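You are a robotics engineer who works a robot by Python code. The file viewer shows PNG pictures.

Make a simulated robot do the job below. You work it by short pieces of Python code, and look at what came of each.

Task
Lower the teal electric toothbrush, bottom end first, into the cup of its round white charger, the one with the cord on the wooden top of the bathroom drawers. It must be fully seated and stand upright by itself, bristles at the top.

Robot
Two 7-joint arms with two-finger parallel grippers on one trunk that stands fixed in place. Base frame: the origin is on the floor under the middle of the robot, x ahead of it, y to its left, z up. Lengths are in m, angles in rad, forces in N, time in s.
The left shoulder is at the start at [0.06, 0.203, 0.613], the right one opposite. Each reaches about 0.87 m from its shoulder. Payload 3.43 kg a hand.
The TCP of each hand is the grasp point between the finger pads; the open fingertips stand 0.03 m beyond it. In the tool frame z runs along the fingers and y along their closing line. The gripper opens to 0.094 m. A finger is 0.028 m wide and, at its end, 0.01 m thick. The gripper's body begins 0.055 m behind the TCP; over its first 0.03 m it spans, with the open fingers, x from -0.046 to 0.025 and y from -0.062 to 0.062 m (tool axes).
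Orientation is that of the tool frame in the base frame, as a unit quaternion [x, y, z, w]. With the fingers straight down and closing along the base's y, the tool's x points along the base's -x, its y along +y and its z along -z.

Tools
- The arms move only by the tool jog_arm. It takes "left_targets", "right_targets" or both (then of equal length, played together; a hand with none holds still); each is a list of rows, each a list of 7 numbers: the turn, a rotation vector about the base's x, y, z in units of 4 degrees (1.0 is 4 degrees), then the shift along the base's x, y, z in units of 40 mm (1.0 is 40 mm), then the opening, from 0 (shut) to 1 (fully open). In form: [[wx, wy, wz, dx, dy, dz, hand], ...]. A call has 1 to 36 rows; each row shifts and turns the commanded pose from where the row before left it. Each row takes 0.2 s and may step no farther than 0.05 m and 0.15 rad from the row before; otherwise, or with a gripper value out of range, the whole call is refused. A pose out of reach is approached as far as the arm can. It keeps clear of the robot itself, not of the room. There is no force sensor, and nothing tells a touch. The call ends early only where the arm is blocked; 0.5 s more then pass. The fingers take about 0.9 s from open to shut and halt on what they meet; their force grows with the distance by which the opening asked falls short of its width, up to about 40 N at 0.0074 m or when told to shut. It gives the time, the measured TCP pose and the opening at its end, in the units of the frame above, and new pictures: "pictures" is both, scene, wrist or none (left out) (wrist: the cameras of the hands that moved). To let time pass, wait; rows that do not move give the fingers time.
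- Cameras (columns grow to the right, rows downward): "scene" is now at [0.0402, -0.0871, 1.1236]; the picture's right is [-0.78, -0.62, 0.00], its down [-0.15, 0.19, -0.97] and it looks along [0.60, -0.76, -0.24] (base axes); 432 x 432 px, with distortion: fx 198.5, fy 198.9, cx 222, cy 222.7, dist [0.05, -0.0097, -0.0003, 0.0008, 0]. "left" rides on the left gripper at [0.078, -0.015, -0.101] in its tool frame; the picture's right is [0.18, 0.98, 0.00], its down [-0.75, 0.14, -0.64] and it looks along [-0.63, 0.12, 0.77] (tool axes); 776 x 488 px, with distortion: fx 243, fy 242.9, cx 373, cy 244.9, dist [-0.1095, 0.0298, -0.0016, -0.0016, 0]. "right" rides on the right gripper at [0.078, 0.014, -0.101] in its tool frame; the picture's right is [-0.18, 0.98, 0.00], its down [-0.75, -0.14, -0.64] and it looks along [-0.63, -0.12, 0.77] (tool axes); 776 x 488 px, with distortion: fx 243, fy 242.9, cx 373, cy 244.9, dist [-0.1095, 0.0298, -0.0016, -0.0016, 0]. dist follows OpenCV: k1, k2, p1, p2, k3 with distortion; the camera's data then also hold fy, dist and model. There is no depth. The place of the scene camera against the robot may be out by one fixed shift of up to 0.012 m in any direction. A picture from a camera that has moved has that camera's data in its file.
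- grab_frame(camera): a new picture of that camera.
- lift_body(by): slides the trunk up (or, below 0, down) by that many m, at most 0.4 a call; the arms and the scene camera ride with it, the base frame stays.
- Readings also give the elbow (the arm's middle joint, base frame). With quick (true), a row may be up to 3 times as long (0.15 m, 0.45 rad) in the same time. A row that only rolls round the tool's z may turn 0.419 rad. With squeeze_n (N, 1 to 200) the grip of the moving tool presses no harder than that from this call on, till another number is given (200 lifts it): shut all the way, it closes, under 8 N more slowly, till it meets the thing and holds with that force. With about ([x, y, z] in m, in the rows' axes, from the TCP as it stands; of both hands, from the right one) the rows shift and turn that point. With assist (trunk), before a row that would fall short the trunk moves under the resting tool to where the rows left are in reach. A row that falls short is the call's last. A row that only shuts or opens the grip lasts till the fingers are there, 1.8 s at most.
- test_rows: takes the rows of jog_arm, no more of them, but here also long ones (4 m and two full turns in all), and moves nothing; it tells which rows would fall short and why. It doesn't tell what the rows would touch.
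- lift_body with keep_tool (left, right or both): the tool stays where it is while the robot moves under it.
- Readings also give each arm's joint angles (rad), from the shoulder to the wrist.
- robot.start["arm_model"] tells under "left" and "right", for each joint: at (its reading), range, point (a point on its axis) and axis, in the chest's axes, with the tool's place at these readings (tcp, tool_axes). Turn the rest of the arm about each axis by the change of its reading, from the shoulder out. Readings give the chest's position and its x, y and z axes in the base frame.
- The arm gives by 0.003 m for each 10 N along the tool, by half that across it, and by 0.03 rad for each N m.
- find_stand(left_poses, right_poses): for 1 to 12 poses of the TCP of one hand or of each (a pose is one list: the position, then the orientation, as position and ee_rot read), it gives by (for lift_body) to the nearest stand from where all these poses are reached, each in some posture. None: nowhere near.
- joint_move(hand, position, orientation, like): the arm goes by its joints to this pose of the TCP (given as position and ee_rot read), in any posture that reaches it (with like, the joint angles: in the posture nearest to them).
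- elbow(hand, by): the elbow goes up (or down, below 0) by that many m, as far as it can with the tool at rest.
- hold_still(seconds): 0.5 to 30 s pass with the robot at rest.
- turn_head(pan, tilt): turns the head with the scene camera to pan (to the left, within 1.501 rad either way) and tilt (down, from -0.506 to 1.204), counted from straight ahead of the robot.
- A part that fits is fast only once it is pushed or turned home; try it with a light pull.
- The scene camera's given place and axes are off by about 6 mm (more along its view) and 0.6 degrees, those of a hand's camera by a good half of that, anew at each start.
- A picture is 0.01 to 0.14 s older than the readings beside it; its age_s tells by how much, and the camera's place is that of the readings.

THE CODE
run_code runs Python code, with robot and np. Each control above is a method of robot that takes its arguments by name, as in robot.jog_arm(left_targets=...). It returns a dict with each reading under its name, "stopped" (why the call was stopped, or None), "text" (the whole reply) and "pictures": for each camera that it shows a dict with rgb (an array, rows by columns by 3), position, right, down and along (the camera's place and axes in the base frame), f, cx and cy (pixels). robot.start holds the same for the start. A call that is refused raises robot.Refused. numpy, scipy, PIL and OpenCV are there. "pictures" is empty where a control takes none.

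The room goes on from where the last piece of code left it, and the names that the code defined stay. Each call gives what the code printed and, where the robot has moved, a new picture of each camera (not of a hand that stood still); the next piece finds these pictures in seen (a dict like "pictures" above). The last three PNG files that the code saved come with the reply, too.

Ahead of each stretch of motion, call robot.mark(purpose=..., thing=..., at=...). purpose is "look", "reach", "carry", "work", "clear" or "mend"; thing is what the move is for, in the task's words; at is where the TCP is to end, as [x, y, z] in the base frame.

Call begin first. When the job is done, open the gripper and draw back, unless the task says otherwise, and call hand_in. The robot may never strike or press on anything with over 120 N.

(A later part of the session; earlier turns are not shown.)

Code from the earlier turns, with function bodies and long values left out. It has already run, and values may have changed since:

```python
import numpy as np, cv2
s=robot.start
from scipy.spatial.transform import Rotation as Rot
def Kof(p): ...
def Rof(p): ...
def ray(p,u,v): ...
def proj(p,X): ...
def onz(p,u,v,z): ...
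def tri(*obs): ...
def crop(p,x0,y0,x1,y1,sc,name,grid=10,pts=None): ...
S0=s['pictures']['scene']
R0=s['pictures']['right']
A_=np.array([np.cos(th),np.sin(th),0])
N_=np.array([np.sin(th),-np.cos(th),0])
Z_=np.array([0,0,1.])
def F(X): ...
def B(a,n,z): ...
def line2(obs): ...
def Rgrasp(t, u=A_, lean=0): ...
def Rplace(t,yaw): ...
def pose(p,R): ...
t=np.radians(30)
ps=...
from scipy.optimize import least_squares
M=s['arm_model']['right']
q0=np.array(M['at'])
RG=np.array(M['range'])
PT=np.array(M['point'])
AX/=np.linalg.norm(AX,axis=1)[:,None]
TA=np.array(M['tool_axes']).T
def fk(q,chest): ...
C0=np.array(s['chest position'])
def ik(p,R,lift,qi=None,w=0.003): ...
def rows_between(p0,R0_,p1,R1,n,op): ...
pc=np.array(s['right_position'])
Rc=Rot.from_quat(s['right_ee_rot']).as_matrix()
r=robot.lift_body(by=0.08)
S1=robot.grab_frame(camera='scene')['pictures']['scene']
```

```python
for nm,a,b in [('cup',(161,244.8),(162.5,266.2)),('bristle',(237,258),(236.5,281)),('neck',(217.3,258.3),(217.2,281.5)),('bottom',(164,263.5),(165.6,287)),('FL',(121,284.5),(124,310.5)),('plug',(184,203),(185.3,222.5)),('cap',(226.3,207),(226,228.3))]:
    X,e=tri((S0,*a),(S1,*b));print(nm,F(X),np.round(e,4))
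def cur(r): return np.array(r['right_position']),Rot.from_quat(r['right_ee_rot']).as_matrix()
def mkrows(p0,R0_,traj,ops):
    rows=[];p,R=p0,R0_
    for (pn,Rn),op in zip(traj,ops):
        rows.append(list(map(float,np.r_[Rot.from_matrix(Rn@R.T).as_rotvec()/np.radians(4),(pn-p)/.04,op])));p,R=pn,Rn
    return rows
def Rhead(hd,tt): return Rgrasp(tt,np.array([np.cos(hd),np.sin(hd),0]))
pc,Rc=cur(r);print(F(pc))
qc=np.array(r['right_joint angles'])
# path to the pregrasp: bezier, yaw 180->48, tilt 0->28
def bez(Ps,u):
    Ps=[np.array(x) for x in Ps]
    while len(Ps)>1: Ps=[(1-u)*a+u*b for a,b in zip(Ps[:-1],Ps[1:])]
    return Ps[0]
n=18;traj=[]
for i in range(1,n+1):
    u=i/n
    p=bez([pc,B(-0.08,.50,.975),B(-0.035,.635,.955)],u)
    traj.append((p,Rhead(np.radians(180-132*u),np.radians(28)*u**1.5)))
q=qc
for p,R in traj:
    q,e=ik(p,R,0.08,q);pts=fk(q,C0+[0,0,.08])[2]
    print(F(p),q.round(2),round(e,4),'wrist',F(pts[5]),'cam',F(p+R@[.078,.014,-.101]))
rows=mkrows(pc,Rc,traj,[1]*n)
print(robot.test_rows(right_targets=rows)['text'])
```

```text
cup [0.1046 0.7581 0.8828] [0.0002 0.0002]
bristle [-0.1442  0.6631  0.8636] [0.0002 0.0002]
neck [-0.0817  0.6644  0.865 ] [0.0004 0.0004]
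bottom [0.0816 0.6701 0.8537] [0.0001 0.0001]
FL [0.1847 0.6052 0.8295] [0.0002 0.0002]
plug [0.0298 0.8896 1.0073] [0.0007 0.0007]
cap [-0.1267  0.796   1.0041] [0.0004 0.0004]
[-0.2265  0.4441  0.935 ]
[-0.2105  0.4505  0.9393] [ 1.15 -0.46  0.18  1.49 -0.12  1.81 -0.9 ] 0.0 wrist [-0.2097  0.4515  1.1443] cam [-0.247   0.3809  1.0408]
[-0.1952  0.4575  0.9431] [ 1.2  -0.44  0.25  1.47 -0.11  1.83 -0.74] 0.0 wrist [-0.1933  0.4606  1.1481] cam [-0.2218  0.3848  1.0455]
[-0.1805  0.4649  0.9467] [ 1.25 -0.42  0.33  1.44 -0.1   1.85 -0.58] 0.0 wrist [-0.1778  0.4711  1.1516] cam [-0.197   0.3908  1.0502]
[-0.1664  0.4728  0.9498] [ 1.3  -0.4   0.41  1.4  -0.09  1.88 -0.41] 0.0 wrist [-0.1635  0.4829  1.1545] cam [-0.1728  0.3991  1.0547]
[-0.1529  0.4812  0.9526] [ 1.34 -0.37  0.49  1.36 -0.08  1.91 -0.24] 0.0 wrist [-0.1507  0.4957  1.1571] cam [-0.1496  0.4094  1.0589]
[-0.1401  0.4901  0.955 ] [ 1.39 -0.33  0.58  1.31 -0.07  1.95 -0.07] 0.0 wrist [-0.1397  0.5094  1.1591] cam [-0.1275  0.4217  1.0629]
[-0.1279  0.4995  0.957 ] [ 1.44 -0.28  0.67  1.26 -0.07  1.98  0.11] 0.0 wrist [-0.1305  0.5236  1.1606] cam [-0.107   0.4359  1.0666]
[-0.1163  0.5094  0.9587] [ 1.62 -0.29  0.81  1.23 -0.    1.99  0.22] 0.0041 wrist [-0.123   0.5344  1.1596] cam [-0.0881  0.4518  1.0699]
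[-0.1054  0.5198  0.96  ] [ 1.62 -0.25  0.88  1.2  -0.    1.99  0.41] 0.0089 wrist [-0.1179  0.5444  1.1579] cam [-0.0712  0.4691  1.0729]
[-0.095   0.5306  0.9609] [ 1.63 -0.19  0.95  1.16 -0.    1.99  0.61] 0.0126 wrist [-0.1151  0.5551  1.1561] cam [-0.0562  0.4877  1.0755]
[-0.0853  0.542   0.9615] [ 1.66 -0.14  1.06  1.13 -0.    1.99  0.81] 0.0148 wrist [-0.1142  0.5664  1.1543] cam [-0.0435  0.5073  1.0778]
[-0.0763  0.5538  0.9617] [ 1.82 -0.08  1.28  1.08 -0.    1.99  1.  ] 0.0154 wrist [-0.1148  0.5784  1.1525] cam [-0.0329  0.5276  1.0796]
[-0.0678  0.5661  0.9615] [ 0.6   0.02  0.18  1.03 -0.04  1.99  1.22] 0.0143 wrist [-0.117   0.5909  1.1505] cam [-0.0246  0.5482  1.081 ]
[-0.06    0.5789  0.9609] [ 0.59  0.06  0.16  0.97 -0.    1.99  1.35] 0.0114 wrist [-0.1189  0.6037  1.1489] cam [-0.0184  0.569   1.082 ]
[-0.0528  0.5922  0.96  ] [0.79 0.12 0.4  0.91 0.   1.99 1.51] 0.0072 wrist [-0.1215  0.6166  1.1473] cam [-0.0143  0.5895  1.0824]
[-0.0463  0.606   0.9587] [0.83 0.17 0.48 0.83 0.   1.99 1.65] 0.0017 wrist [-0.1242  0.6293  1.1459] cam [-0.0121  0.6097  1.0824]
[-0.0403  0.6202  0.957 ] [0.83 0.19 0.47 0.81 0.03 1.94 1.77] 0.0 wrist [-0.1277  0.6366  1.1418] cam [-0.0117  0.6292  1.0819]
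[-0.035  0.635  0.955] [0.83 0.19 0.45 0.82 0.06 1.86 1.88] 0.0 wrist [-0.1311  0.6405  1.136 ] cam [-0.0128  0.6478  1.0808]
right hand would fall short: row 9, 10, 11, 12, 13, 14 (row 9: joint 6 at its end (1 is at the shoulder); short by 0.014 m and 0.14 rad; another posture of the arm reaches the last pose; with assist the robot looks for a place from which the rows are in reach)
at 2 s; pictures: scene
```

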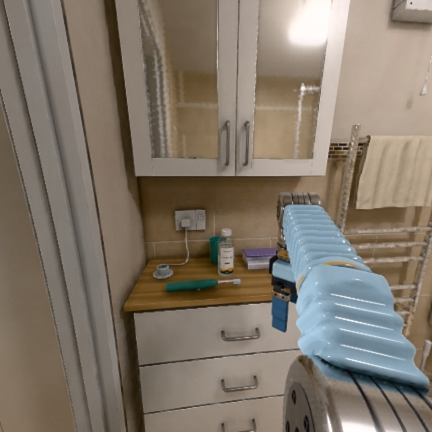

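```python
for nm,a,b in [('cab FL',(133,148.5),(135.5,176)),('cab mid',(235.5,151),(235,176.5)),('cab FR',(328.5,151),(326,175.5)),('handle',(227,139),(226.5,165))]:
    X,e=tri((S0,*a),(S1,*b));print(nm,F(X),np.round(e,4))
def Rdir(d,hd):
    d=d/np.linalg.norm(d);ax=np.cross(-Z_,d);sn=np.linalg.norm(ax)
    T=Rot.from_rotvec(ax/sn*np.arcsin(sn)).as_matrix() if sn>1e-9 else np.eye(3)
    return T@Rhead(hd,0)
n=18;traj=[]
for i in range(1,n+1):
    u=i/n
    p=bez([pc,B(-0.08,.52,.965),B(-0.03,.645,.95)],u)
    d=-Z_+np.tan(np.radians(28))*u*A_+(0.16*np.sin(np.pi*u)+0.04*u)*N_
    traj.append((p,Rdir(d,np.radians(180-130*u))))
q=qc
for p,R in traj:
    q,e=ik(p,R,0.08,q);pts=fk(q,C0+[0,0,.08])[2]
    print(F(p),q.round(2),round(e,4),'wrist',F(pts[5]),'cam',F(p+R@[.078,.014,-.101]))
rows=mkrows(pc,Rc,traj,[1]*n)
print(np.linalg.norm(np.array(rows)[:,:3],axis=1)*np.radians(4))
print(robot.test_rows(right_targets=rows)['text'])
def vcam(p,R):
    d=dict(R0);Rt=Rot.from_quat(s['right_ee_rot']).as_matrix()
    d['position']=p+R@(Rt.T@(R0['position']-np.array(s['right_position'])))
    for k in('right','down','along'): d[k]=R@Rt.T@R0[k]
    return d
for i in (8,10,12,14,17):
    print(i,proj(vcam(*traj[i]),[B(.08,.66,.86),B(-.08,.665,.86),B(.105,.76,.88)]).round(0).tolist())
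```

```text
cab FL [0.1634 0.758  1.1925] [0.0008 0.0008]
cab mid [-0.1519  0.7668  1.1916] [0.0001 0.0001]
cab FR [-0.4709  0.7672  1.1924] [0.0012 0.0012]
handle [-0.1249  0.7783  1.2286] [0.0006 0.0006]
[-0.2105  0.4527  0.9382] [ 1.14 -0.47  0.15  1.51 -0.09  1.78 -0.91] 0.0 wrist [-0.2166  0.4465  1.143 ] cam [-0.2504  0.3796  1.0359]
[-0.1951  0.4616  0.9411] [ 1.18 -0.47  0.19  1.5  -0.03  1.76 -0.76] 0.0 wrist [-0.2072  0.4494  1.1454] cam [-0.2288  0.3816  1.0357]
[-0.1803  0.4707  0.9438] [ 1.21 -0.46  0.24  1.49  0.02  1.75 -0.62] 0.0 wrist [-0.1983  0.4531  1.1472] cam [-0.2072  0.3853  1.0357]
[-0.1662  0.4802  0.9461] [ 1.25 -0.46  0.28  1.48  0.07  1.73 -0.48] 0.0 wrist [-0.19    0.4576  1.1485] cam [-0.1858  0.3909  1.0361]
[-0.1526  0.49    0.9482] [ 1.29 -0.45  0.32  1.47  0.11  1.71 -0.34] 0.0 wrist [-0.1822  0.4631  1.1492] cam [-0.1649  0.3982  1.0371]
[-0.1396  0.5001  0.95  ] [ 1.32 -0.44  0.36  1.45  0.16  1.7  -0.19] 0.0 wrist [-0.1749  0.4698  1.1496] cam [-0.1447  0.4075  1.0387]
[-0.1271  0.5106  0.9515] [ 1.36 -0.43  0.41  1.44  0.2   1.69 -0.05] 0.0 wrist [-0.1681  0.4777  1.1497] cam [-0.1253  0.4187  1.0412]
[-0.1153  0.5213  0.9528] [ 1.4  -0.41  0.46  1.42  0.23  1.68  0.09] 0.0 wrist [-0.1618  0.4868  1.1494] cam [-0.107   0.4316  1.0443]
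[-0.1041  0.5323  0.9537] [ 1.44 -0.39  0.51  1.39  0.26  1.67  0.24] 0.0 wrist [-0.156   0.4971  1.1489] cam [-0.0899  0.4465  1.0482]
[-0.0935  0.5436  0.9544] [ 1.48 -0.36  0.57  1.36  0.28  1.67  0.39] 0.0 wrist [-0.1507  0.5088  1.1482] cam [-0.0742  0.4631  1.0525]
[-0.0835  0.5552  0.9549] [ 1.52 -0.33  0.64  1.32  0.3   1.67  0.55] 0.0 wrist [-0.1459  0.5216  1.1472] cam [-0.06    0.4814  1.0572]
[-0.0741  0.5671  0.955 ] [ 1.56 -0.29  0.71  1.28  0.3   1.67  0.72] 0.0 wrist [-0.1417  0.5356  1.1459] cam [-0.0475  0.5014  1.062 ]
[-0.0652  0.5793  0.9549] [ 1.59 -0.23  0.81  1.23  0.29  1.67  0.89] 0.0 wrist [-0.138   0.5507  1.1444] cam [-0.0366  0.5229  1.0666]
[-0.057   0.5919  0.9544] [ 1.62 -0.16  0.91  1.18  0.24  1.67  1.09] 0.0 wrist [-0.1347  0.5667  1.1425] cam [-0.0275  0.5458  1.0706]
[-0.0493  0.6047  0.9537] [ 1.59 -0.06  1.02  1.12  0.15  1.68  1.31] 0.0 wrist [-0.1319  0.5836  1.1402] cam [-0.0201  0.57    1.0738]
[-0.0423  0.6178  0.9528] [1.47 0.05 1.07 1.05 0.02 1.7  1.55] 0.0 wrist [-0.1296  0.6012  1.1375] cam [-0.0144  0.5952  1.076 ]
[-0.0359  0.6313  0.9515] [ 1.33  0.15  1.06  0.97 -0.07  1.73  1.75] 0.0 wrist [-0.1277  0.6193  1.1344] cam [-0.0103  0.6212  1.0769]
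[-0.03   0.645  0.95 ] [ 1.2   0.24  1.03  0.87 -0.14  1.77  1.93] 0.0 wrist [-0.1262  0.6378  1.1309] cam [-0.0077  0.6476  1.0764]
[0.1342 0.1327 0.1323 0.1318 0.1313 0.1309 0.1307 0.1307 0.1309 0.1313
 0.132  0.1328 0.1337 0.1345 0.1353 0.1359 0.1362 0.1362]
every row is in reach
8 [[535.0, 162.0], [420.0, 242.0], [562.0, 215.0]]
10 [[518.0, 120.0], [414.0, 238.0], [571.0, 170.0]]
12 [[487.0, 91.0], [408.0, 241.0], [571.0, 126.0]]
14 [[446.0, 76.0], [403.0, 250.0], [558.0, 83.0]]
17 [[380.0, 88.0], [400.0, 271.0], [508.0, 33.0]]
at 2 s; pictures: scene
```

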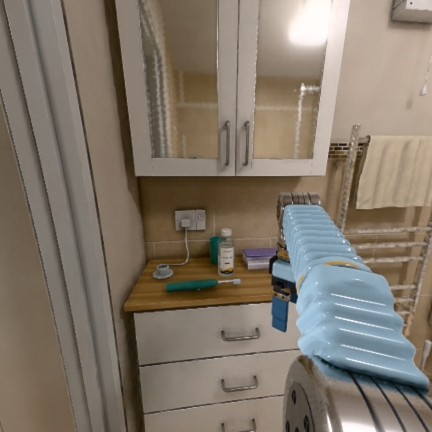

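```python
robot.mark(purpose="reach",thing="teal electric toothbrush",at=list(map(float,B(0.0,.655,.885))))
r=robot.jog_arm(right_targets=rows[:12],pictures='both');print(r['text'])
R2=robot.grab_frame(camera='right')['pictures']['right'];S2=r['pictures']['scene'];r2=r
print(F(cur(r)[0]),F(traj[11][0]))
crop(R2,340,40,660,320,4,'a.png',20)
```

```text
clock: 5.1
left_position: [0.4249, 0.2026, 0.9769]
left_ee_rot: [-0.001, 1.0, 0.001, -0.001]
left_finger_gap: 0.0941
left_joint angles: [-0.485, 0.22, -0.072, 1.035, -0.337, 2.011, 0.288]
left_elbow: [0.1592, 0.268, 1.0191]
right_position: [0.3443, -0.4542, 0.9581]
right_ee_rot: [0.676, 0.714, 0.162, 0.084]
right_finger_gap: 0.0941
right_joint angles: [1.553, -0.291, 0.7, 1.274, 0.304, 1.681, 0.71]
right_elbow: [0.0838, -0.2507, 1.0334]
right joints allow a turn about the tool's z of: [2.618, -3.84]
trunk travel left (down, up): [-0.248, 0.002]
chest position: [0.0014, 0.0001, 0.6929]
chest axes: [[1.0, 0.0, -0.0016], [0.0, 1.0, 0.0004], [0.0016, -0.0004, 1.0]]
head pan, tilt: [-0.899, 0.244]
[-0.0757  0.5649  0.9581] [-0.0741  0.5671  0.955 ]
at 5 s; pictures: scene, right, a.png
```

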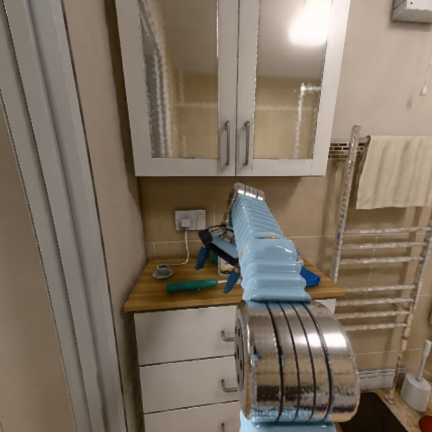

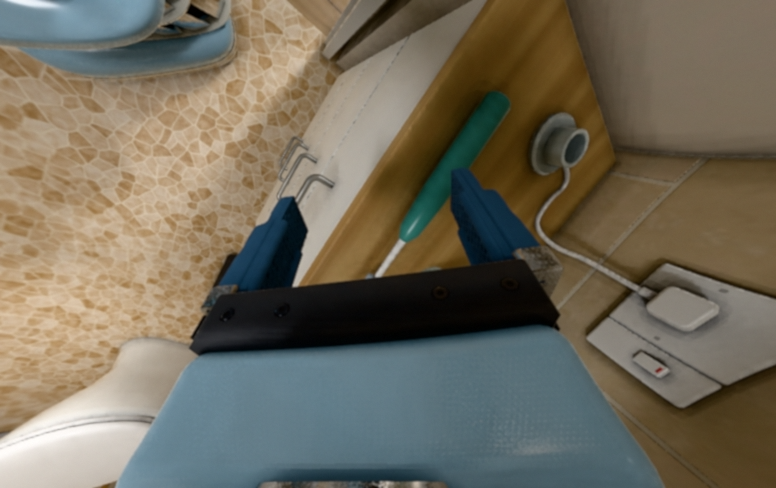

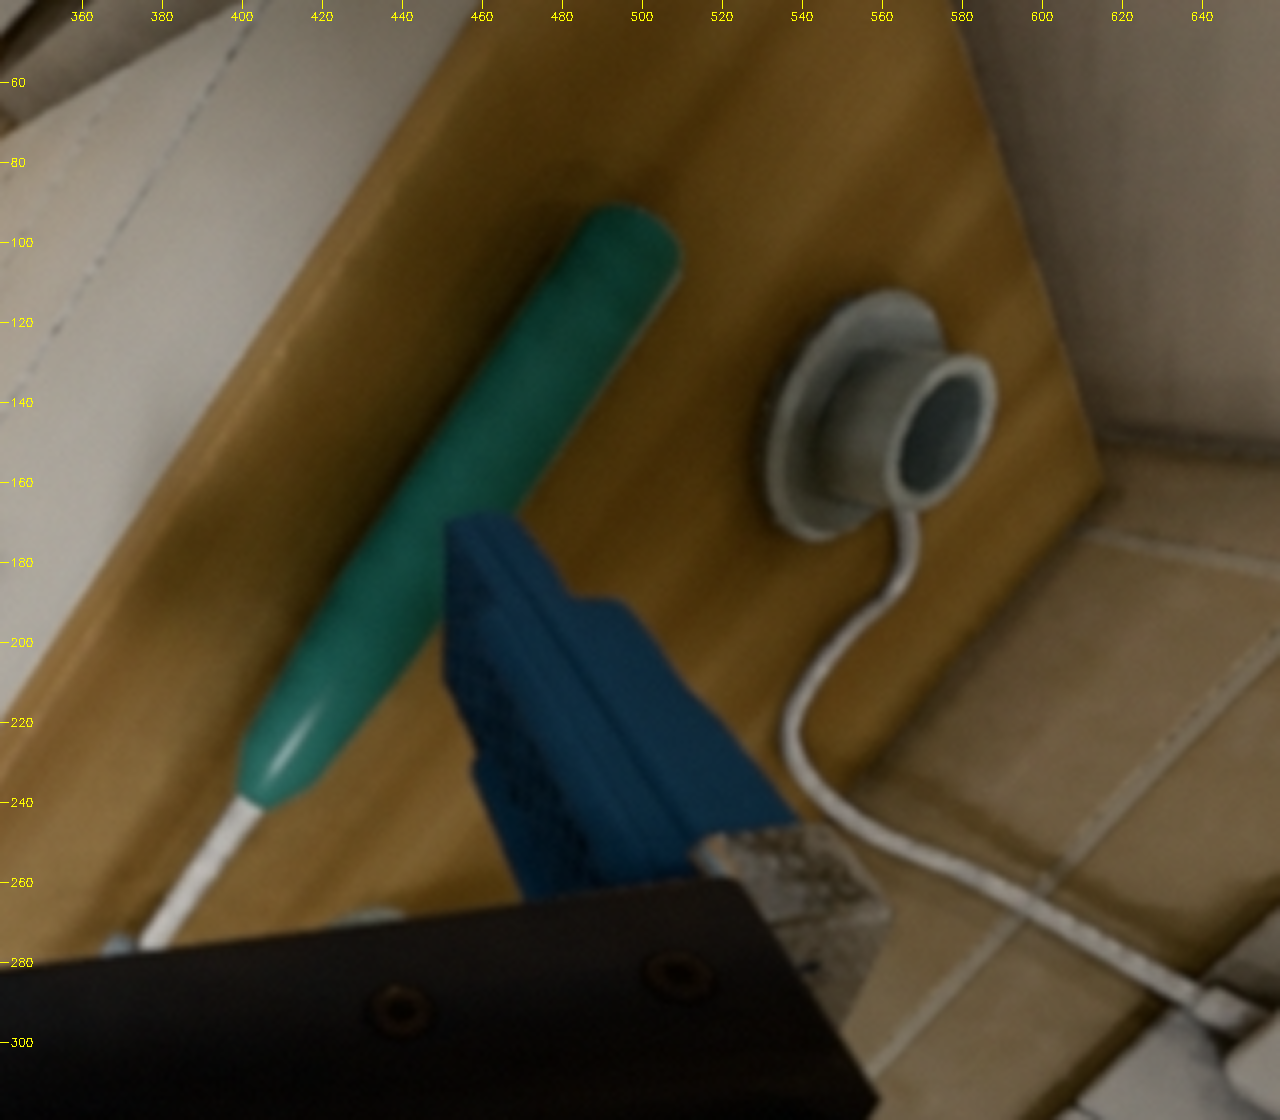

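```python
g=robot.grab_frame(camera='right');print(g['text']);print(R2['position'],r['pictures']['right']['position'])
for nm,a,b,c in [('cup',(161,244.8),(162.5,266.2),(574.5,147.5)),('neck',(217.3,258.3),(217.2,281.5),(403,239)),('bottom',(164.4,263.5),(166,287),(499,99)),('BL',(148,242),(150,259.5),(615,161))]:
    X,e=tri((S0,*a),(S1,*b),(R2,*c));print(nm,F(X),np.round(e,4))
for z in (.84,.85,.86):
    print(z,F(onz(R2,574.5,147.5,z+.034)),F(onz(R2,403,239,z+.013)),F(onz(R2,499,99,z+.013)),F(onz(R2,460,128,z)),F(onz(R2,400,140,z)),F(onz(R2,340,232,z)),F(onz(R2,615,161,z)))
```

```text
taken
[ 0.3203 -0.3887  1.0649] [ 0.3203 -0.3887  1.0649]
cup [0.1056 0.7626 0.8812] [0.0003 0.0005 0.0006]
neck [-0.0813  0.6484  0.8734] [0.0013 0.0016 0.002 ]
bottom [0.0768 0.6515 0.8634] [0.001  0.0012 0.0003]
BL [0.1923 0.9314 0.8359] [0.0008 0.0019 0.0021]
0.84 [0.1123 0.7737 0.874 ] [-0.0872  0.664   0.853 ] [0.0831 0.6589 0.853 ] [0.041  0.6494 0.84  ] [-0.0073  0.6014  0.84  ] [-0.116   0.6021  0.84  ] [0.1907 0.9279 0.84  ]
0.85 [0.104  0.7594 0.884 ] [-0.0853  0.6564  0.863 ] [0.077  0.6514 0.863 ] [0.0371 0.6428 0.85  ] [-0.0091  0.5969  0.85  ] [-0.1129  0.5976  0.85  ] [0.1802 0.9089 0.85  ]
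0.86 [0.0957 0.7452 0.894 ] [-0.0834  0.6487  0.873 ] [0.0708 0.644  0.873 ] [0.0332 0.6363 0.86  ] [-0.0108  0.5925  0.86  ] [-0.1098  0.5931  0.86  ] [0.1696 0.89   0.86  ]
at 5 s; pictures: none, as the robot has not moved
```

```python
from scipy.spatial.transform import Slerp
def interp(p0,Ra,p1,Rb,n,ctrl=None,ease=False):
    sl=Slerp([0,1],Rot.from_matrix([Ra,Rb]));out=[]
    for i in range(1,n+1):
        u=i/n
        if ease: u=1-(1-u)**1.5
        out.append((bez([p0]+(ctrl or [])+[p1],u),sl(u).as_matrix()))
    return out
t=np.radians(22)
ub=B(.077,.6514,0)-B(-.0853,.6564,0);ub/=np.linalg.norm(ub)
Rg=Rgrasp(t,ub);G=B(.005,.6536,.8635)
pg=G-0.024*Rg[:,2];ppre=pg-0.055*Rg[:,2]
pc,Rc=cur(r)
tr=interp(pc,Rc,ppre,Rg,7,[B(-.04,.63,.96)])
q=np.array(r['right_joint angles'])
for p,R in tr:
    q,e=ik(p,R,0.08,q);print(F(p),q.round(2),round(e,4),F(fk(q,C0+[0,0,.08])[2][5]))
rows=mkrows(pc,Rc,tr,np.linspace(.95,.65,7))
tt=robot.test_rows(right_targets=rows)['text'];print(tt)
if 'every row' in tt:
    r=robot.jog_arm(right_targets=rows,pictures='both');print(r['text'])
    R3=robot.grab_frame(camera='right')['pictures']['right'];S3=r['pictures']['scene'];r3=r
    print(F(cur(r)[0]),F(ppre),Rot.from_matrix(cur(r)[1]@Rg.T).as_rotvec())
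    crop(R3,260,0,600,320,4,'a.png',20)
```

```text
[-0.0659  0.5827  0.9581] [ 1.6  -0.2   0.87  1.19  0.21  1.7   0.93] 0.0 [-0.1321  0.5561  1.1503]
[-0.057   0.5988  0.9571] [ 1.56 -0.07  1.02  1.1   0.06  1.72  1.19] 0.0 [-0.1236  0.5774  1.1498]
[-0.0488  0.6132  0.9551] [ 1.39  0.07  1.07  1.01 -0.12  1.76  1.44] 0.0 [-0.1165  0.5971  1.1479]
[-0.0415  0.626   0.9521] [ 1.24  0.17  1.06  0.94 -0.23  1.81  1.63] 0.0 [-0.1107  0.6149  1.1447]
[-0.0351  0.6372  0.948 ] [ 1.13  0.24  1.03  0.86 -0.29  1.85  1.78] 0.0 [-0.1063  0.6309  1.1401]
[-0.0294  0.6467  0.9429] [ 1.05  0.3   1.    0.81 -0.32  1.87  1.92] 0.0 [-0.1032  0.6449  1.1341]
[-0.0246  0.6545  0.9367] [ 1.    0.33  0.98  0.77 -0.33  1.89  2.04] 0.0 [-0.1013  0.657   1.1268]
every row is in reach
clock: 7.1
left_position: [0.4249, 0.2021, 0.977]
left_ee_rot: [-0.001, 1.0, 0.001, -0.001]
left_finger_gap: 0.0941
left_joint angles: [-0.485, 0.22, -0.072, 1.035, -0.337, 2.011, 0.288]
left_elbow: [0.1595, 0.271, 1.0207]
right_position: [0.4461, -0.483, 0.9344]
right_ee_rot: [0.902, 0.387, 0.175, -0.075]
right_finger_gap: 0.0614
right_joint angles: [1.059, 0.361, 1.119, 0.768, -0.408, 1.901, 2.079]
right_elbow: [0.1574, -0.4067, 0.953]
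right joints allow a turn about the tool's z of: [1.047, -5.236]
trunk travel left (down, up): [-0.248, 0.002]
chest position: [0.0017, -0.0002, 0.6926]
chest axes: [[1.0, 0.0001, -0.002], [-0.0001, 1.0, 0.0009], [0.002, -0.0009, 1.0]]
head pan, tilt: [-0.899, 0.244]
[-0.0238  0.6571  0.9344] [-0.0246  0.6545  0.9367] [-0.0007  0.0004 -0.0021]
at 7 s; pictures: scene, right, a.png
```

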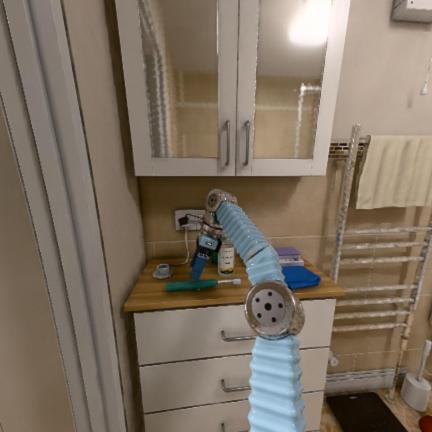

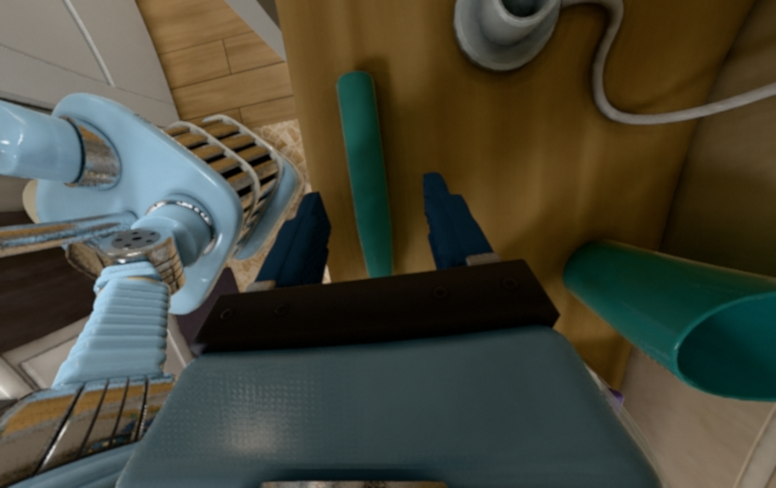

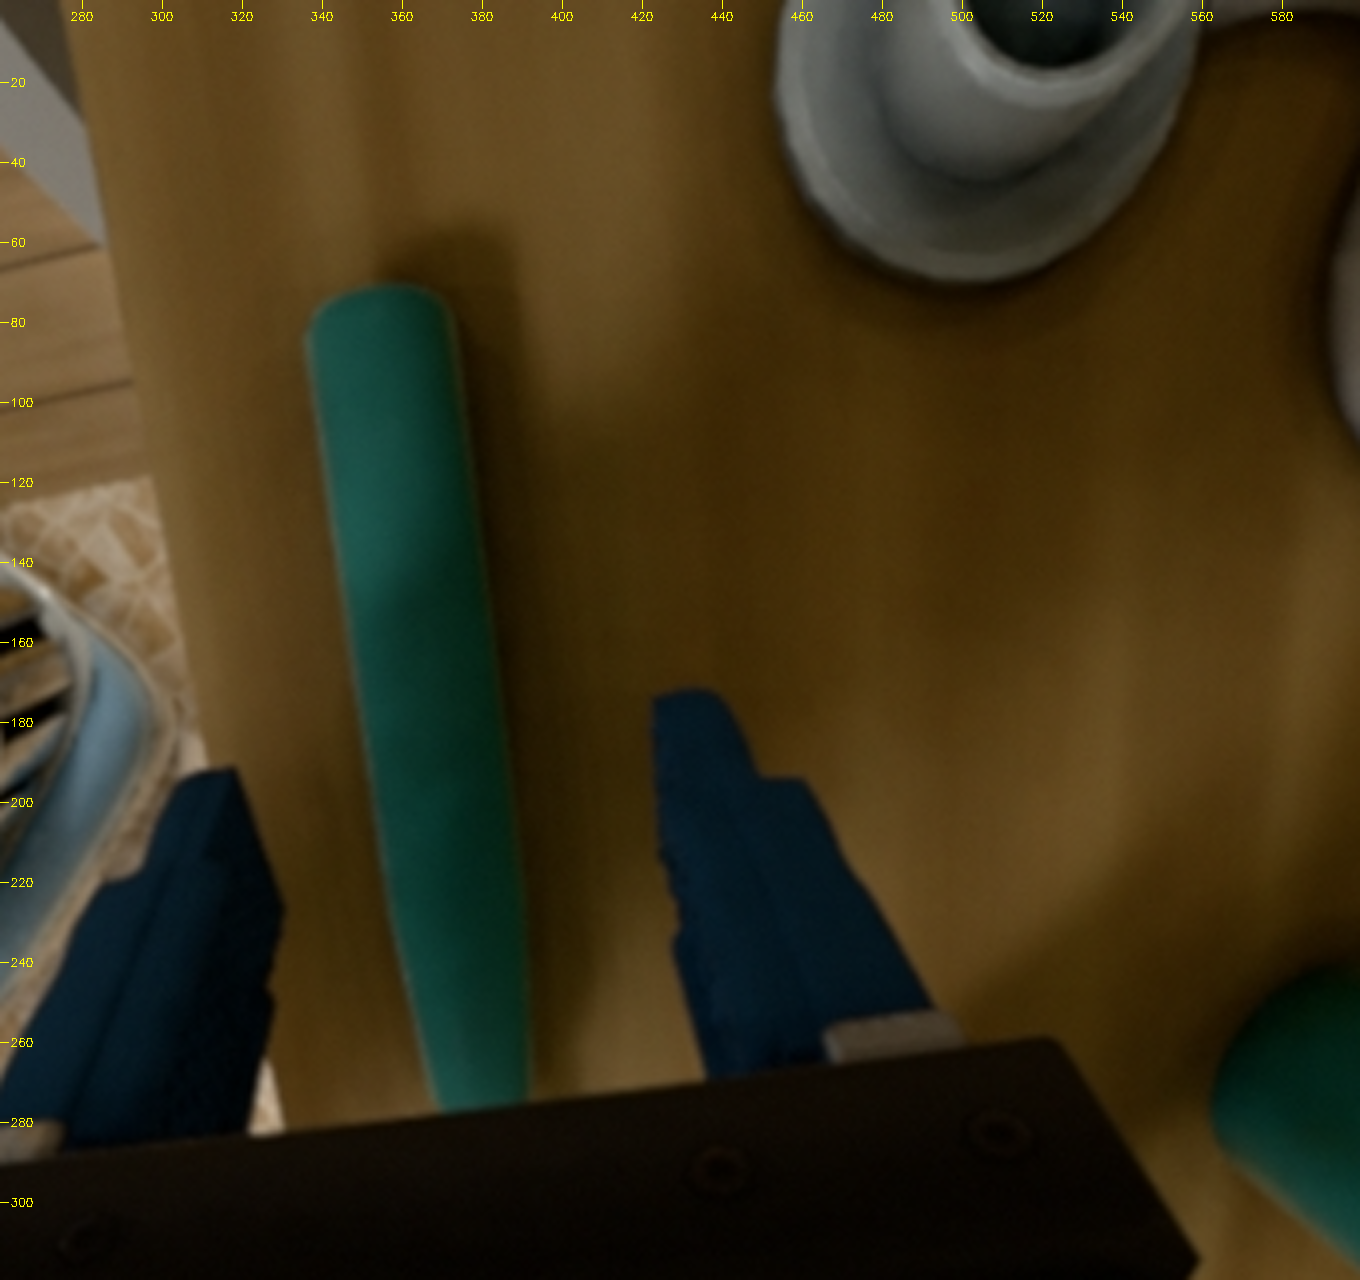

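```python
def toolcam(pic,r):
    p,R=cur(r);d=dict(pic);d['position']=R.T@(pic['position']-p)
    for k in('right','down','along'): d[k]=R.T@pic[k]
    return d
TC=toolcam(R3,r3);print(TC['position'],TC['along'],toolcam(R2,r2)['position'],toolcam(R0,s)['position'])
for pic,gap,nm in((R2,.0941,'a.png'),(R3,.0614,'b.png')):
    pts=proj(TC,[[x,sg*gap/2,.03] for sg in(1,-1) for x in(.014,.012,-.012,-.014)]);print(pts.round(1).tolist())
    im=np.clip((pic['rgb']/255.)**0.6*255,0,255).astype(np.uint8)
    crop(im,260,150,490,290,6,nm,10,pts)
```

```text
[ 0.0781  0.0128 -0.1029] [-0.6322 -0.116   0.7662] [ 0.0773  0.0165 -0.1001] [ 0.0787  0.0147 -0.1015]
[[450.6, 172.9], [450.6, 176.0], [450.2, 210.4], [450.1, 213.0], [296.9, 198.6], [298.1, 201.4], [310.9, 231.5], [311.9, 233.7]]
[[422.7, 177.2], [422.9, 180.3], [425.0, 214.1], [425.2, 216.6], [321.9, 194.1], [322.9, 196.9], [333.7, 227.9], [334.5, 230.2]]
at 7 s; pictures: a.png, b.png
```

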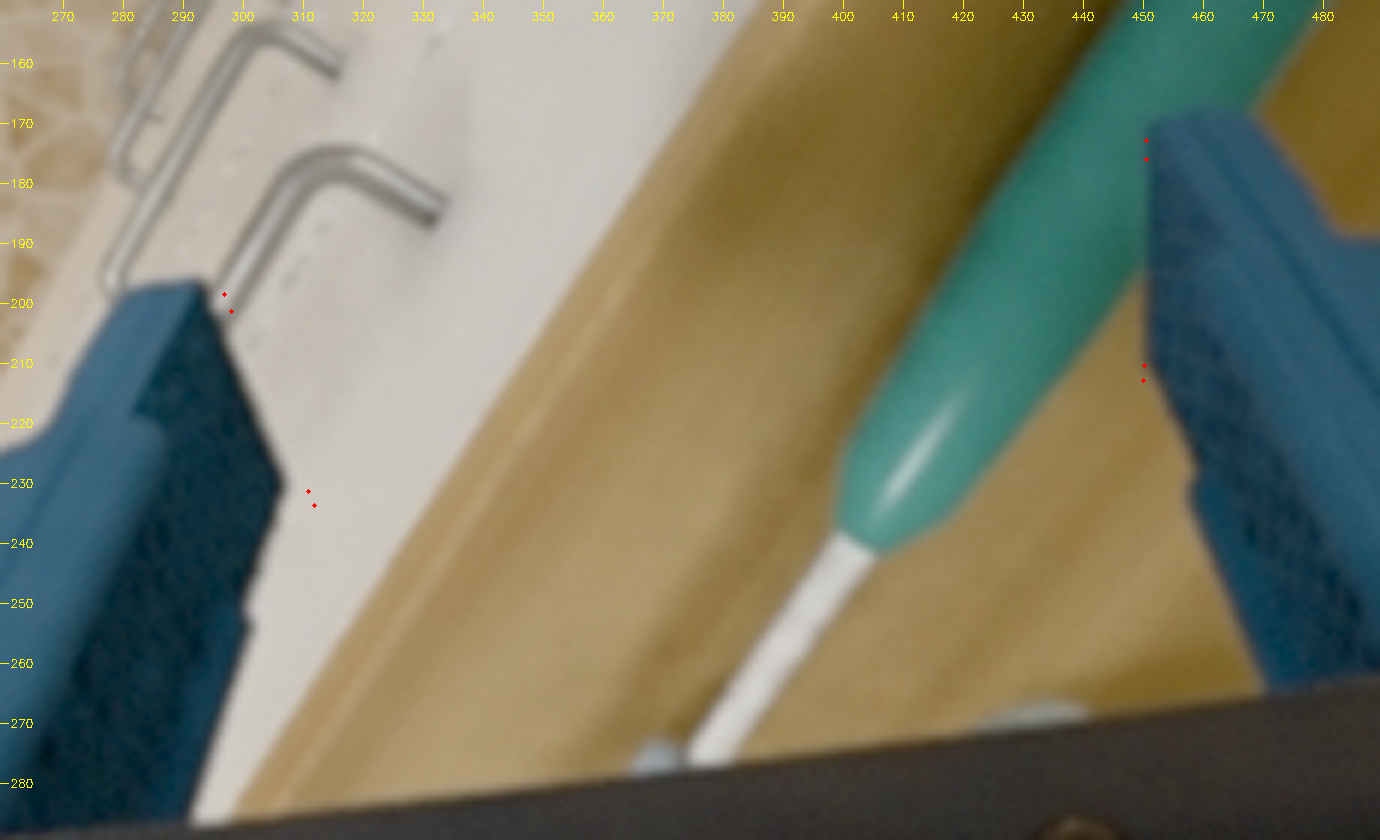

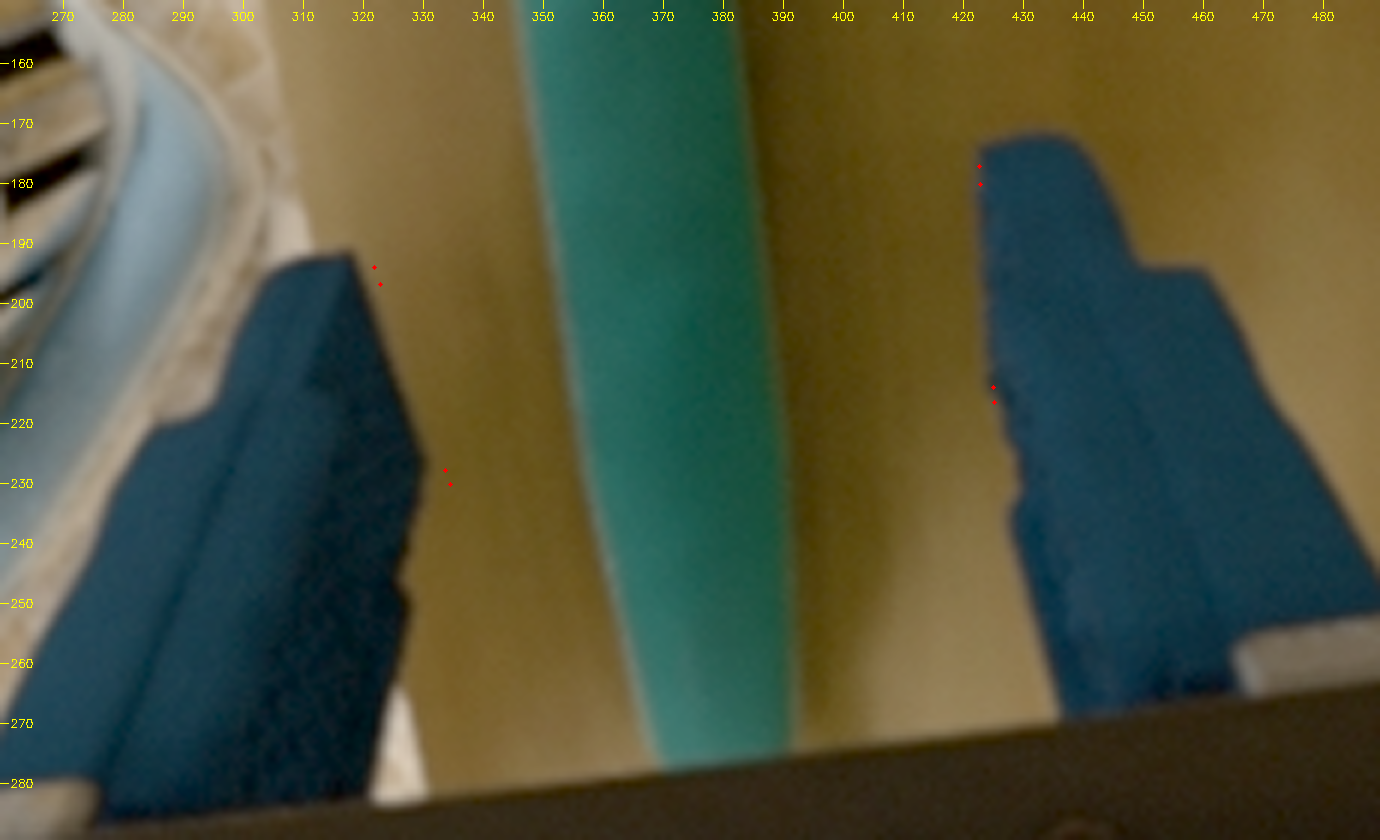

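```python
from scipy.ndimage import map_coordinates, gaussian_filter
MP=np.array([.078,.014,-.101]);MR=Rof(toolcam(R0,s))
u_,_,vt=np.linalg.svd(MR);MR=u_@vt
def tcp_from(pic):
    R=Rof(pic)@MR.T;return pic['position']-R@MP,R
for pic,rr,cm in((R0,s,None),(R2,r2,traj[11][0]),(R3,r3,traj[11][0]+ppre-cur(r2)[0])):
    print(F(tcp_from(pic)[0]),F(cur(rr)[0]),None if cm is None else F(cm), F(fk(np.array(rr['right_joint angles']),np.array(rr['chest position']))[0]))
def tealness(pic):
    im=pic['rgb'].astype(float)+3
    return gaussian_filter((im[...,1]-im[...,0])/(im.sum(2)/3),0.6)
def edge(img,p,d,L=5,sign=0):
    d=np.array(d,float);d/=np.linalg.norm(d);ss=np.arange(-L,L+.01,.1);P=np.array(p)+ss[:,None]*d
    v=map_coordinates(img,[P[:,1],P[:,0]],order=3,mode='nearest');g=np.gradient(v)
    g=np.abs(g) if sign==0 else sign*g
    i=np.argmax(g);w=np.clip(g-0.5*g[i],0,None)*(np.abs(ss-ss[i])<2.0)
    return np.array(p)+(w@ss/w.sum())*d
def gr(pic): 
    im=pic['rgb'].astype(float);return gaussian_filter(im[...,1]-im[...,0],0.6)
E2=[];E3=[]
g2,g3=gr(R2),gr(R3)
for u in np.linspace(0,1,10):
    E2.append(edge(g2,np.array([481,101])*(1-u)+np.array([421,192])*u,[1,.65],sign=1))
for u in np.linspace(0,1,8):
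    E2.append(edge(g2,np.array([505,113])*(1-u)+np.array([473,160])*u,[1,.65],sign=-1))
for u in np.linspace(0,1,12):
    E3.append(edge(g3,np.array([337.5,92])*(1-u)+np.array([355,210])*u,[1,-.15],sign=1))
    E3.append(edge(g3,np.array([374,88])*(1-u)+np.array([389,208])*u,[1,-.15],sign=-1))
def fitb(x):
    p0=B(0.07,x[0],x[1]);p1=B(-0.03,x[2],x[3]);ax=(p1-p0)/np.linalg.norm(p1-p0);res=[]
    for pic,E in((R2,E2),(R3,E3)):
        for e in E:
            o,d=ray(pic,*e);nn=np.cross(d,ax);nn/=np.linalg.norm(nn);res.append(abs(nn@(p0-o))-x[4])
    return np.array(res)
o=least_squares(fitb,[.65,.863,.655,.863,.013]);print(o.x,np.abs(o.fun).max())
im=np.clip((R2['rgb']/255.)**0.7*255,0,255).astype(np.uint8);crop(im,400,80,600,200,7,'a.png',10,E2)
im=np.clip((R3['rgb']/255.)**0.7*255,0,255).astype(np.uint8);crop(im,320,0,580,220,5,'b.png',10,E3)
```

```text
[-0.2266  0.4426  0.8557] [-0.2266  0.4436  0.8552] None [-0.2291  0.4425  0.8574]
[-0.0738  0.5672  0.958 ] [-0.0757  0.5649  0.9581] [-0.0741  0.5671  0.955 ] [-0.0749  0.5638  0.96  ]
[-0.0245  0.6562  0.9362] [-0.0238  0.6571  0.9344] [-0.0229  0.6567  0.9336] [-0.0238  0.6539  0.9389]
[0.6506 0.864  0.6503 0.8683 0.013 ] 0.0006668393566763835
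at 7 s; pictures: a.png, b.png
```

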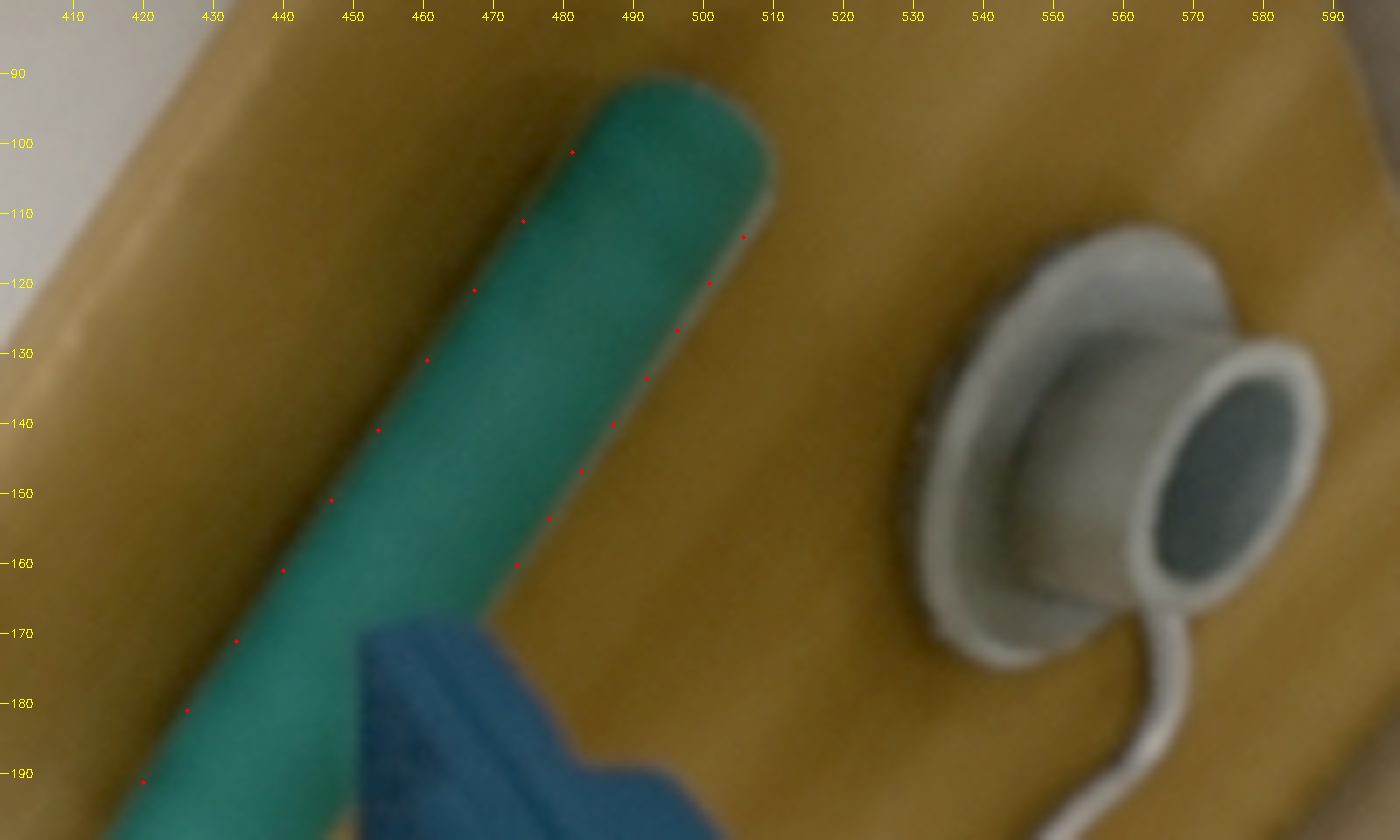

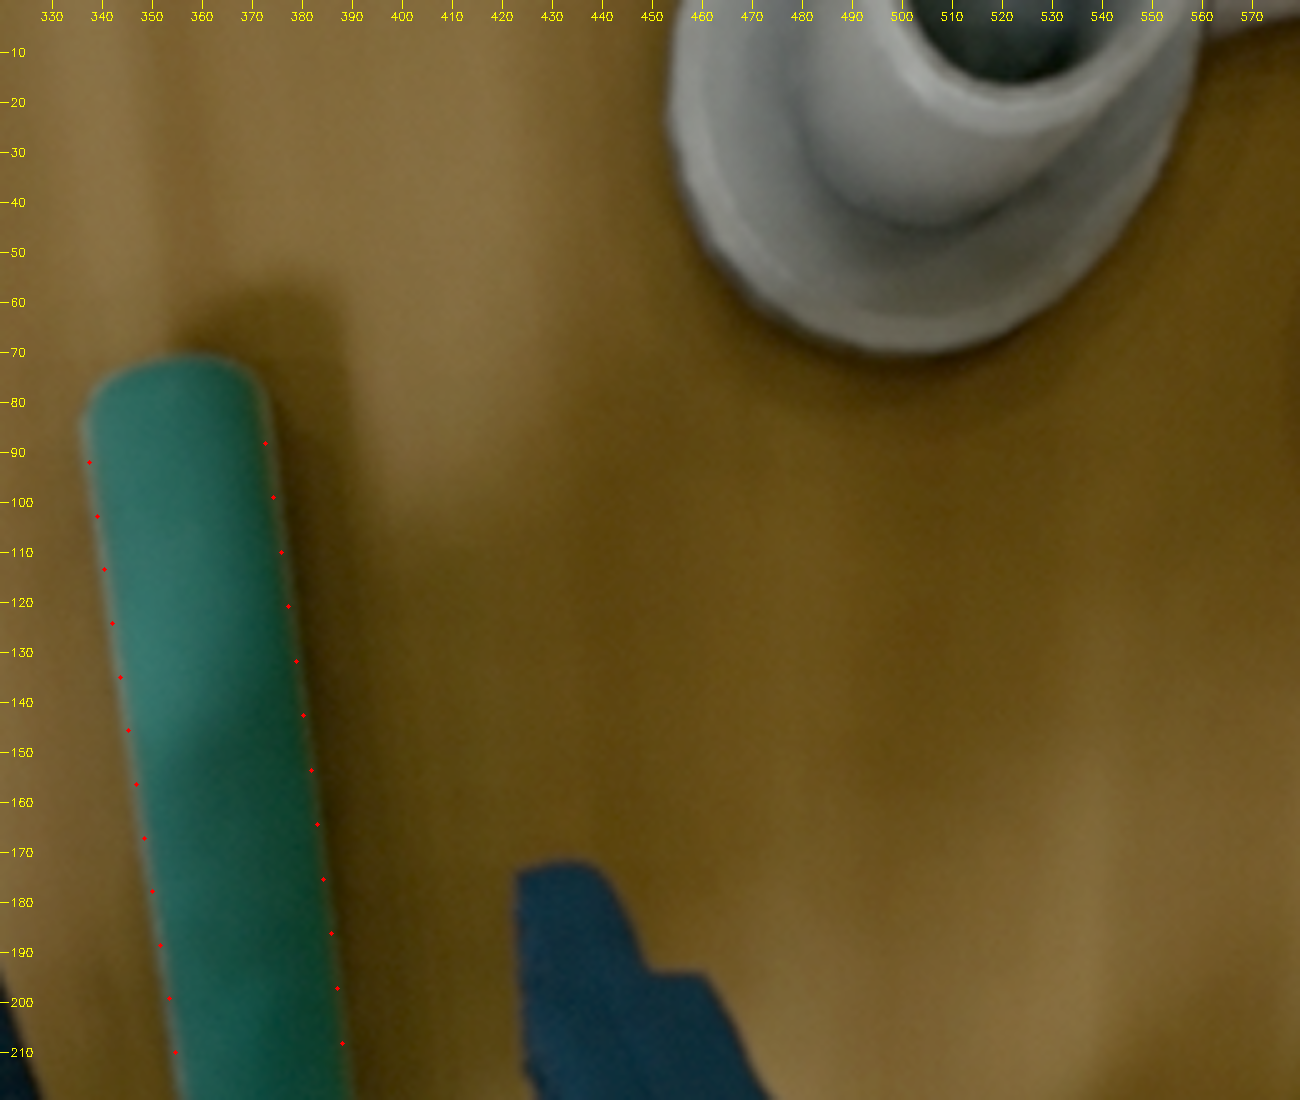

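```python
def lum(pic): return gaussian_filter(pic['rgb'].astype(float).mean(2),0.5)
def circ(c,r_,ang): return np.array([c+r_*(np.cos(a)*A_+np.sin(a)*N_) for a in ang])
def rim_edges(pic,c,r_,sign,L=3,angs=None,img=None):
    img=lum(pic) if img is None else img
    angs=np.linspace(0,2*np.pi,32,endpoint=False) if angs is None else angs
    P=proj(pic,circ(c,r_,angs));P2=proj(pic,circ(c,r_,angs+.01));pc_=proj(pic,c)[0];out=[]
    for p,p2 in zip(P,P2):
        if p[1]<3: continue
        tg=p2-p;nn=np.array([tg[1],-tg[0]]);nn*=np.sign(nn@(p-pc_));out.append(edge(img,p,nn,L,sign))
    return out
c0=B(.1056,.7626,.8812)
I2=rim_edges(R2,c0,.016,1,3)
I3=[edge(lum(R3),p,d,4,1) for p,d in[((503,4),(-1,.5)),((507,10),(-1,1)),((513,14.5),(-.4,1)),((521,16.5),(0,1)),((529,15.5),(.4,1)),((536,11),(1,1)),((543,4),(1,.8))]]
FO=[(.0941,1,1,450.6,170.0),(.0941,-1,1,450.8,209.5),(.0941,1,-1,293,196.3),(.0941,-1,-1,307,230.5),(.0614,1,1,422.7,174.3),(.0614,-1,1,424.3,212),(.0614,1,-1,318.3,191.2),(.0614,-1,-1,330.3,226.5)]
def mkcam(p,R,m,base=R0):
    d=dict(base);Rc_=R@Rot.from_rotvec(m[3:6]).as_matrix()@MR
    d['position']=p+R@(MP+m[:3]);d['right'],d['down'],d['along']=Rc_.T;return d
def corr(pic,m,dp=np.zeros(6)):
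    p,R=tcp_from(pic);return mkcam(p+dp[:3],Rot.from_rotvec(dp[3:]).as_matrix()@R,m,pic)
def cyl_res(pic,E,p0,ax,rad):
    out=[]
    for e in E:
        o,d=ray(pic,*e);nn=np.cross(d,ax);nn/=np.linalg.norm(nn);out.append(abs(nn@(p0-o))-rad)
    return np.array(out)
def circ_res(pic,E,c,rad):
    Pj=proj(pic,circ(c,rad,np.linspace(0,2*np.pi,361)));out=[];cc=Pj.mean(0)
    for e in E:
        i=np.argmin(np.linalg.norm(Pj[:-1]-e,axis=1));tg=Pj[i+1]-Pj[i-1 if i else -2];nn=np.array([tg[1],-tg[0]]);nn/=np.linalg.norm(nn);nn*=np.sign(nn@(Pj[i]-cc));out.append(nn@(e-Pj[i]))
    return np.array(out)
def f(x):
    m=x[:6];w,gofs=x[6:8];b=x[8:13];c=B(*x[13:16]);ri=x[16];d2=x[17:23];d3=x[23:29]
    T=mkcam(np.zeros(3),np.eye(3),m)
    res=[(proj(T,[sx*w,sy*(g/2+gofs),.03])[0]-[u,v])/.6 for g,sx,sy,u,v in FO]
    c2,c3=corr(R2,m,d2),corr(R3,m,d3)
    p0=B(0.07,b[0],b[1]);p1=B(-0.03,b[2],b[3]);ax=(p1-p0)/np.linalg.norm(p1-p0)
    res+=[cyl_res(c2,E2,p0,ax,b[4])/.0006,cyl_res(c3,E3,p0,ax,b[4])/.0006,circ_res(c2,I2,c,ri)/.5,circ_res(c3,I3,c,ri)/.7]
    res+=[m[:3]/.002,m[3:]/.004,[(w-.0135)/.001,gofs/.001],d2[:3]/.0007,d2[3:]/.002,d3[:3]/.0007,d3[3:]/.002]
    return np.concatenate(res)
x0=np.r_[np.zeros(6),.0135,0,o.x,.1056,.7626,.8812,.016,np.zeros(12)]
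ob=least_squares(f,x0,x_scale=.001);x=ob.x;print('mount',x[:6],'w',x[6:8],'brush',x[8:13],'cup',x[13:17],x[17:],np.abs(ob.fun).max(),ob.cost)
sd=np.sqrt(np.diag(np.linalg.inv(ob.jac.T@ob.jac)));print(sd[:17])
m=x[:6];c2,c3=corr(R2,m,x[17:23]),corr(R3,m,x[23:29])
print('bottom',F(onz(c3,355.5,70.5,x[9]+.011)),F(tri((c2,499,99),(c3,354.5,79))[0]))
# charger foot, outer lower edge
for z in (.846,.85,.854):
    pts=[onz(c2,u,v,z) for u,v in[(529.5,145),(530,160),(535,171),(533,131)]]+[onz(c3,u,v,z) for u,v in[(452.5,22),(459,47),(474,63),(498,71.5)]]
    print(z,[round(float(np.linalg.norm((p-B(*x[13:16]))[:2])),4) for p in pts])
    print('  edge',F(onz(c2,400,138,z)),F(onz(c3,297,120,z)))
crop(R2,520,100,600,185,12,'a.png',10,list(I2)+list(proj(c2,circ(B(*x[13:16]),.0205,np.linspace(0,6.28,24)))))
```

```text
mount [-0.003  -0.0002 -0.0002  0.0014 -0.0024 -0.0039] w [0.0132 0.0005] brush [0.6505 0.8671 0.6506 0.8713 0.0127] cup [0.0988 0.7591 0.8866 0.0155] [-0.0002 -0.0004  0.0001 -0.0003 -0.     -0.0008  0.0002  0.0004 -0.0001
  0.0001 -0.0003  0.0004] 1.5222405352809496 9.86585974358584
[0.0009 0.0006 0.0013 0.0033 0.0036 0.0027 0.0002 0.0004 0.0008 0.0016
 0.0007 0.0016 0.0001 0.0016 0.0018 0.0023 0.0002]
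bottom [0.0715 0.6536 0.8781] [0.0708 0.6509 0.8668]
0.846 [0.022, 0.0246, 0.0346, 0.0258, 0.0322, 0.0301, 0.029, 0.0313]
  edge [-0.0101  0.6002  0.846 ] [0.0546 0.5972 0.846 ]
0.85 [0.0269, 0.0271, 0.0336, 0.0303, 0.033, 0.0317, 0.0309, 0.0324]
  edge [-0.0108  0.5985  0.85  ] [0.0537 0.5985 0.85  ]
0.854 [0.0318, 0.0303, 0.0335, 0.0349, 0.0339, 0.0334, 0.0327, 0.0336]
  edge [-0.0115  0.5967  0.854 ] [0.0528 0.5999 0.854 ]
at 7 s; pictures: a.png
```

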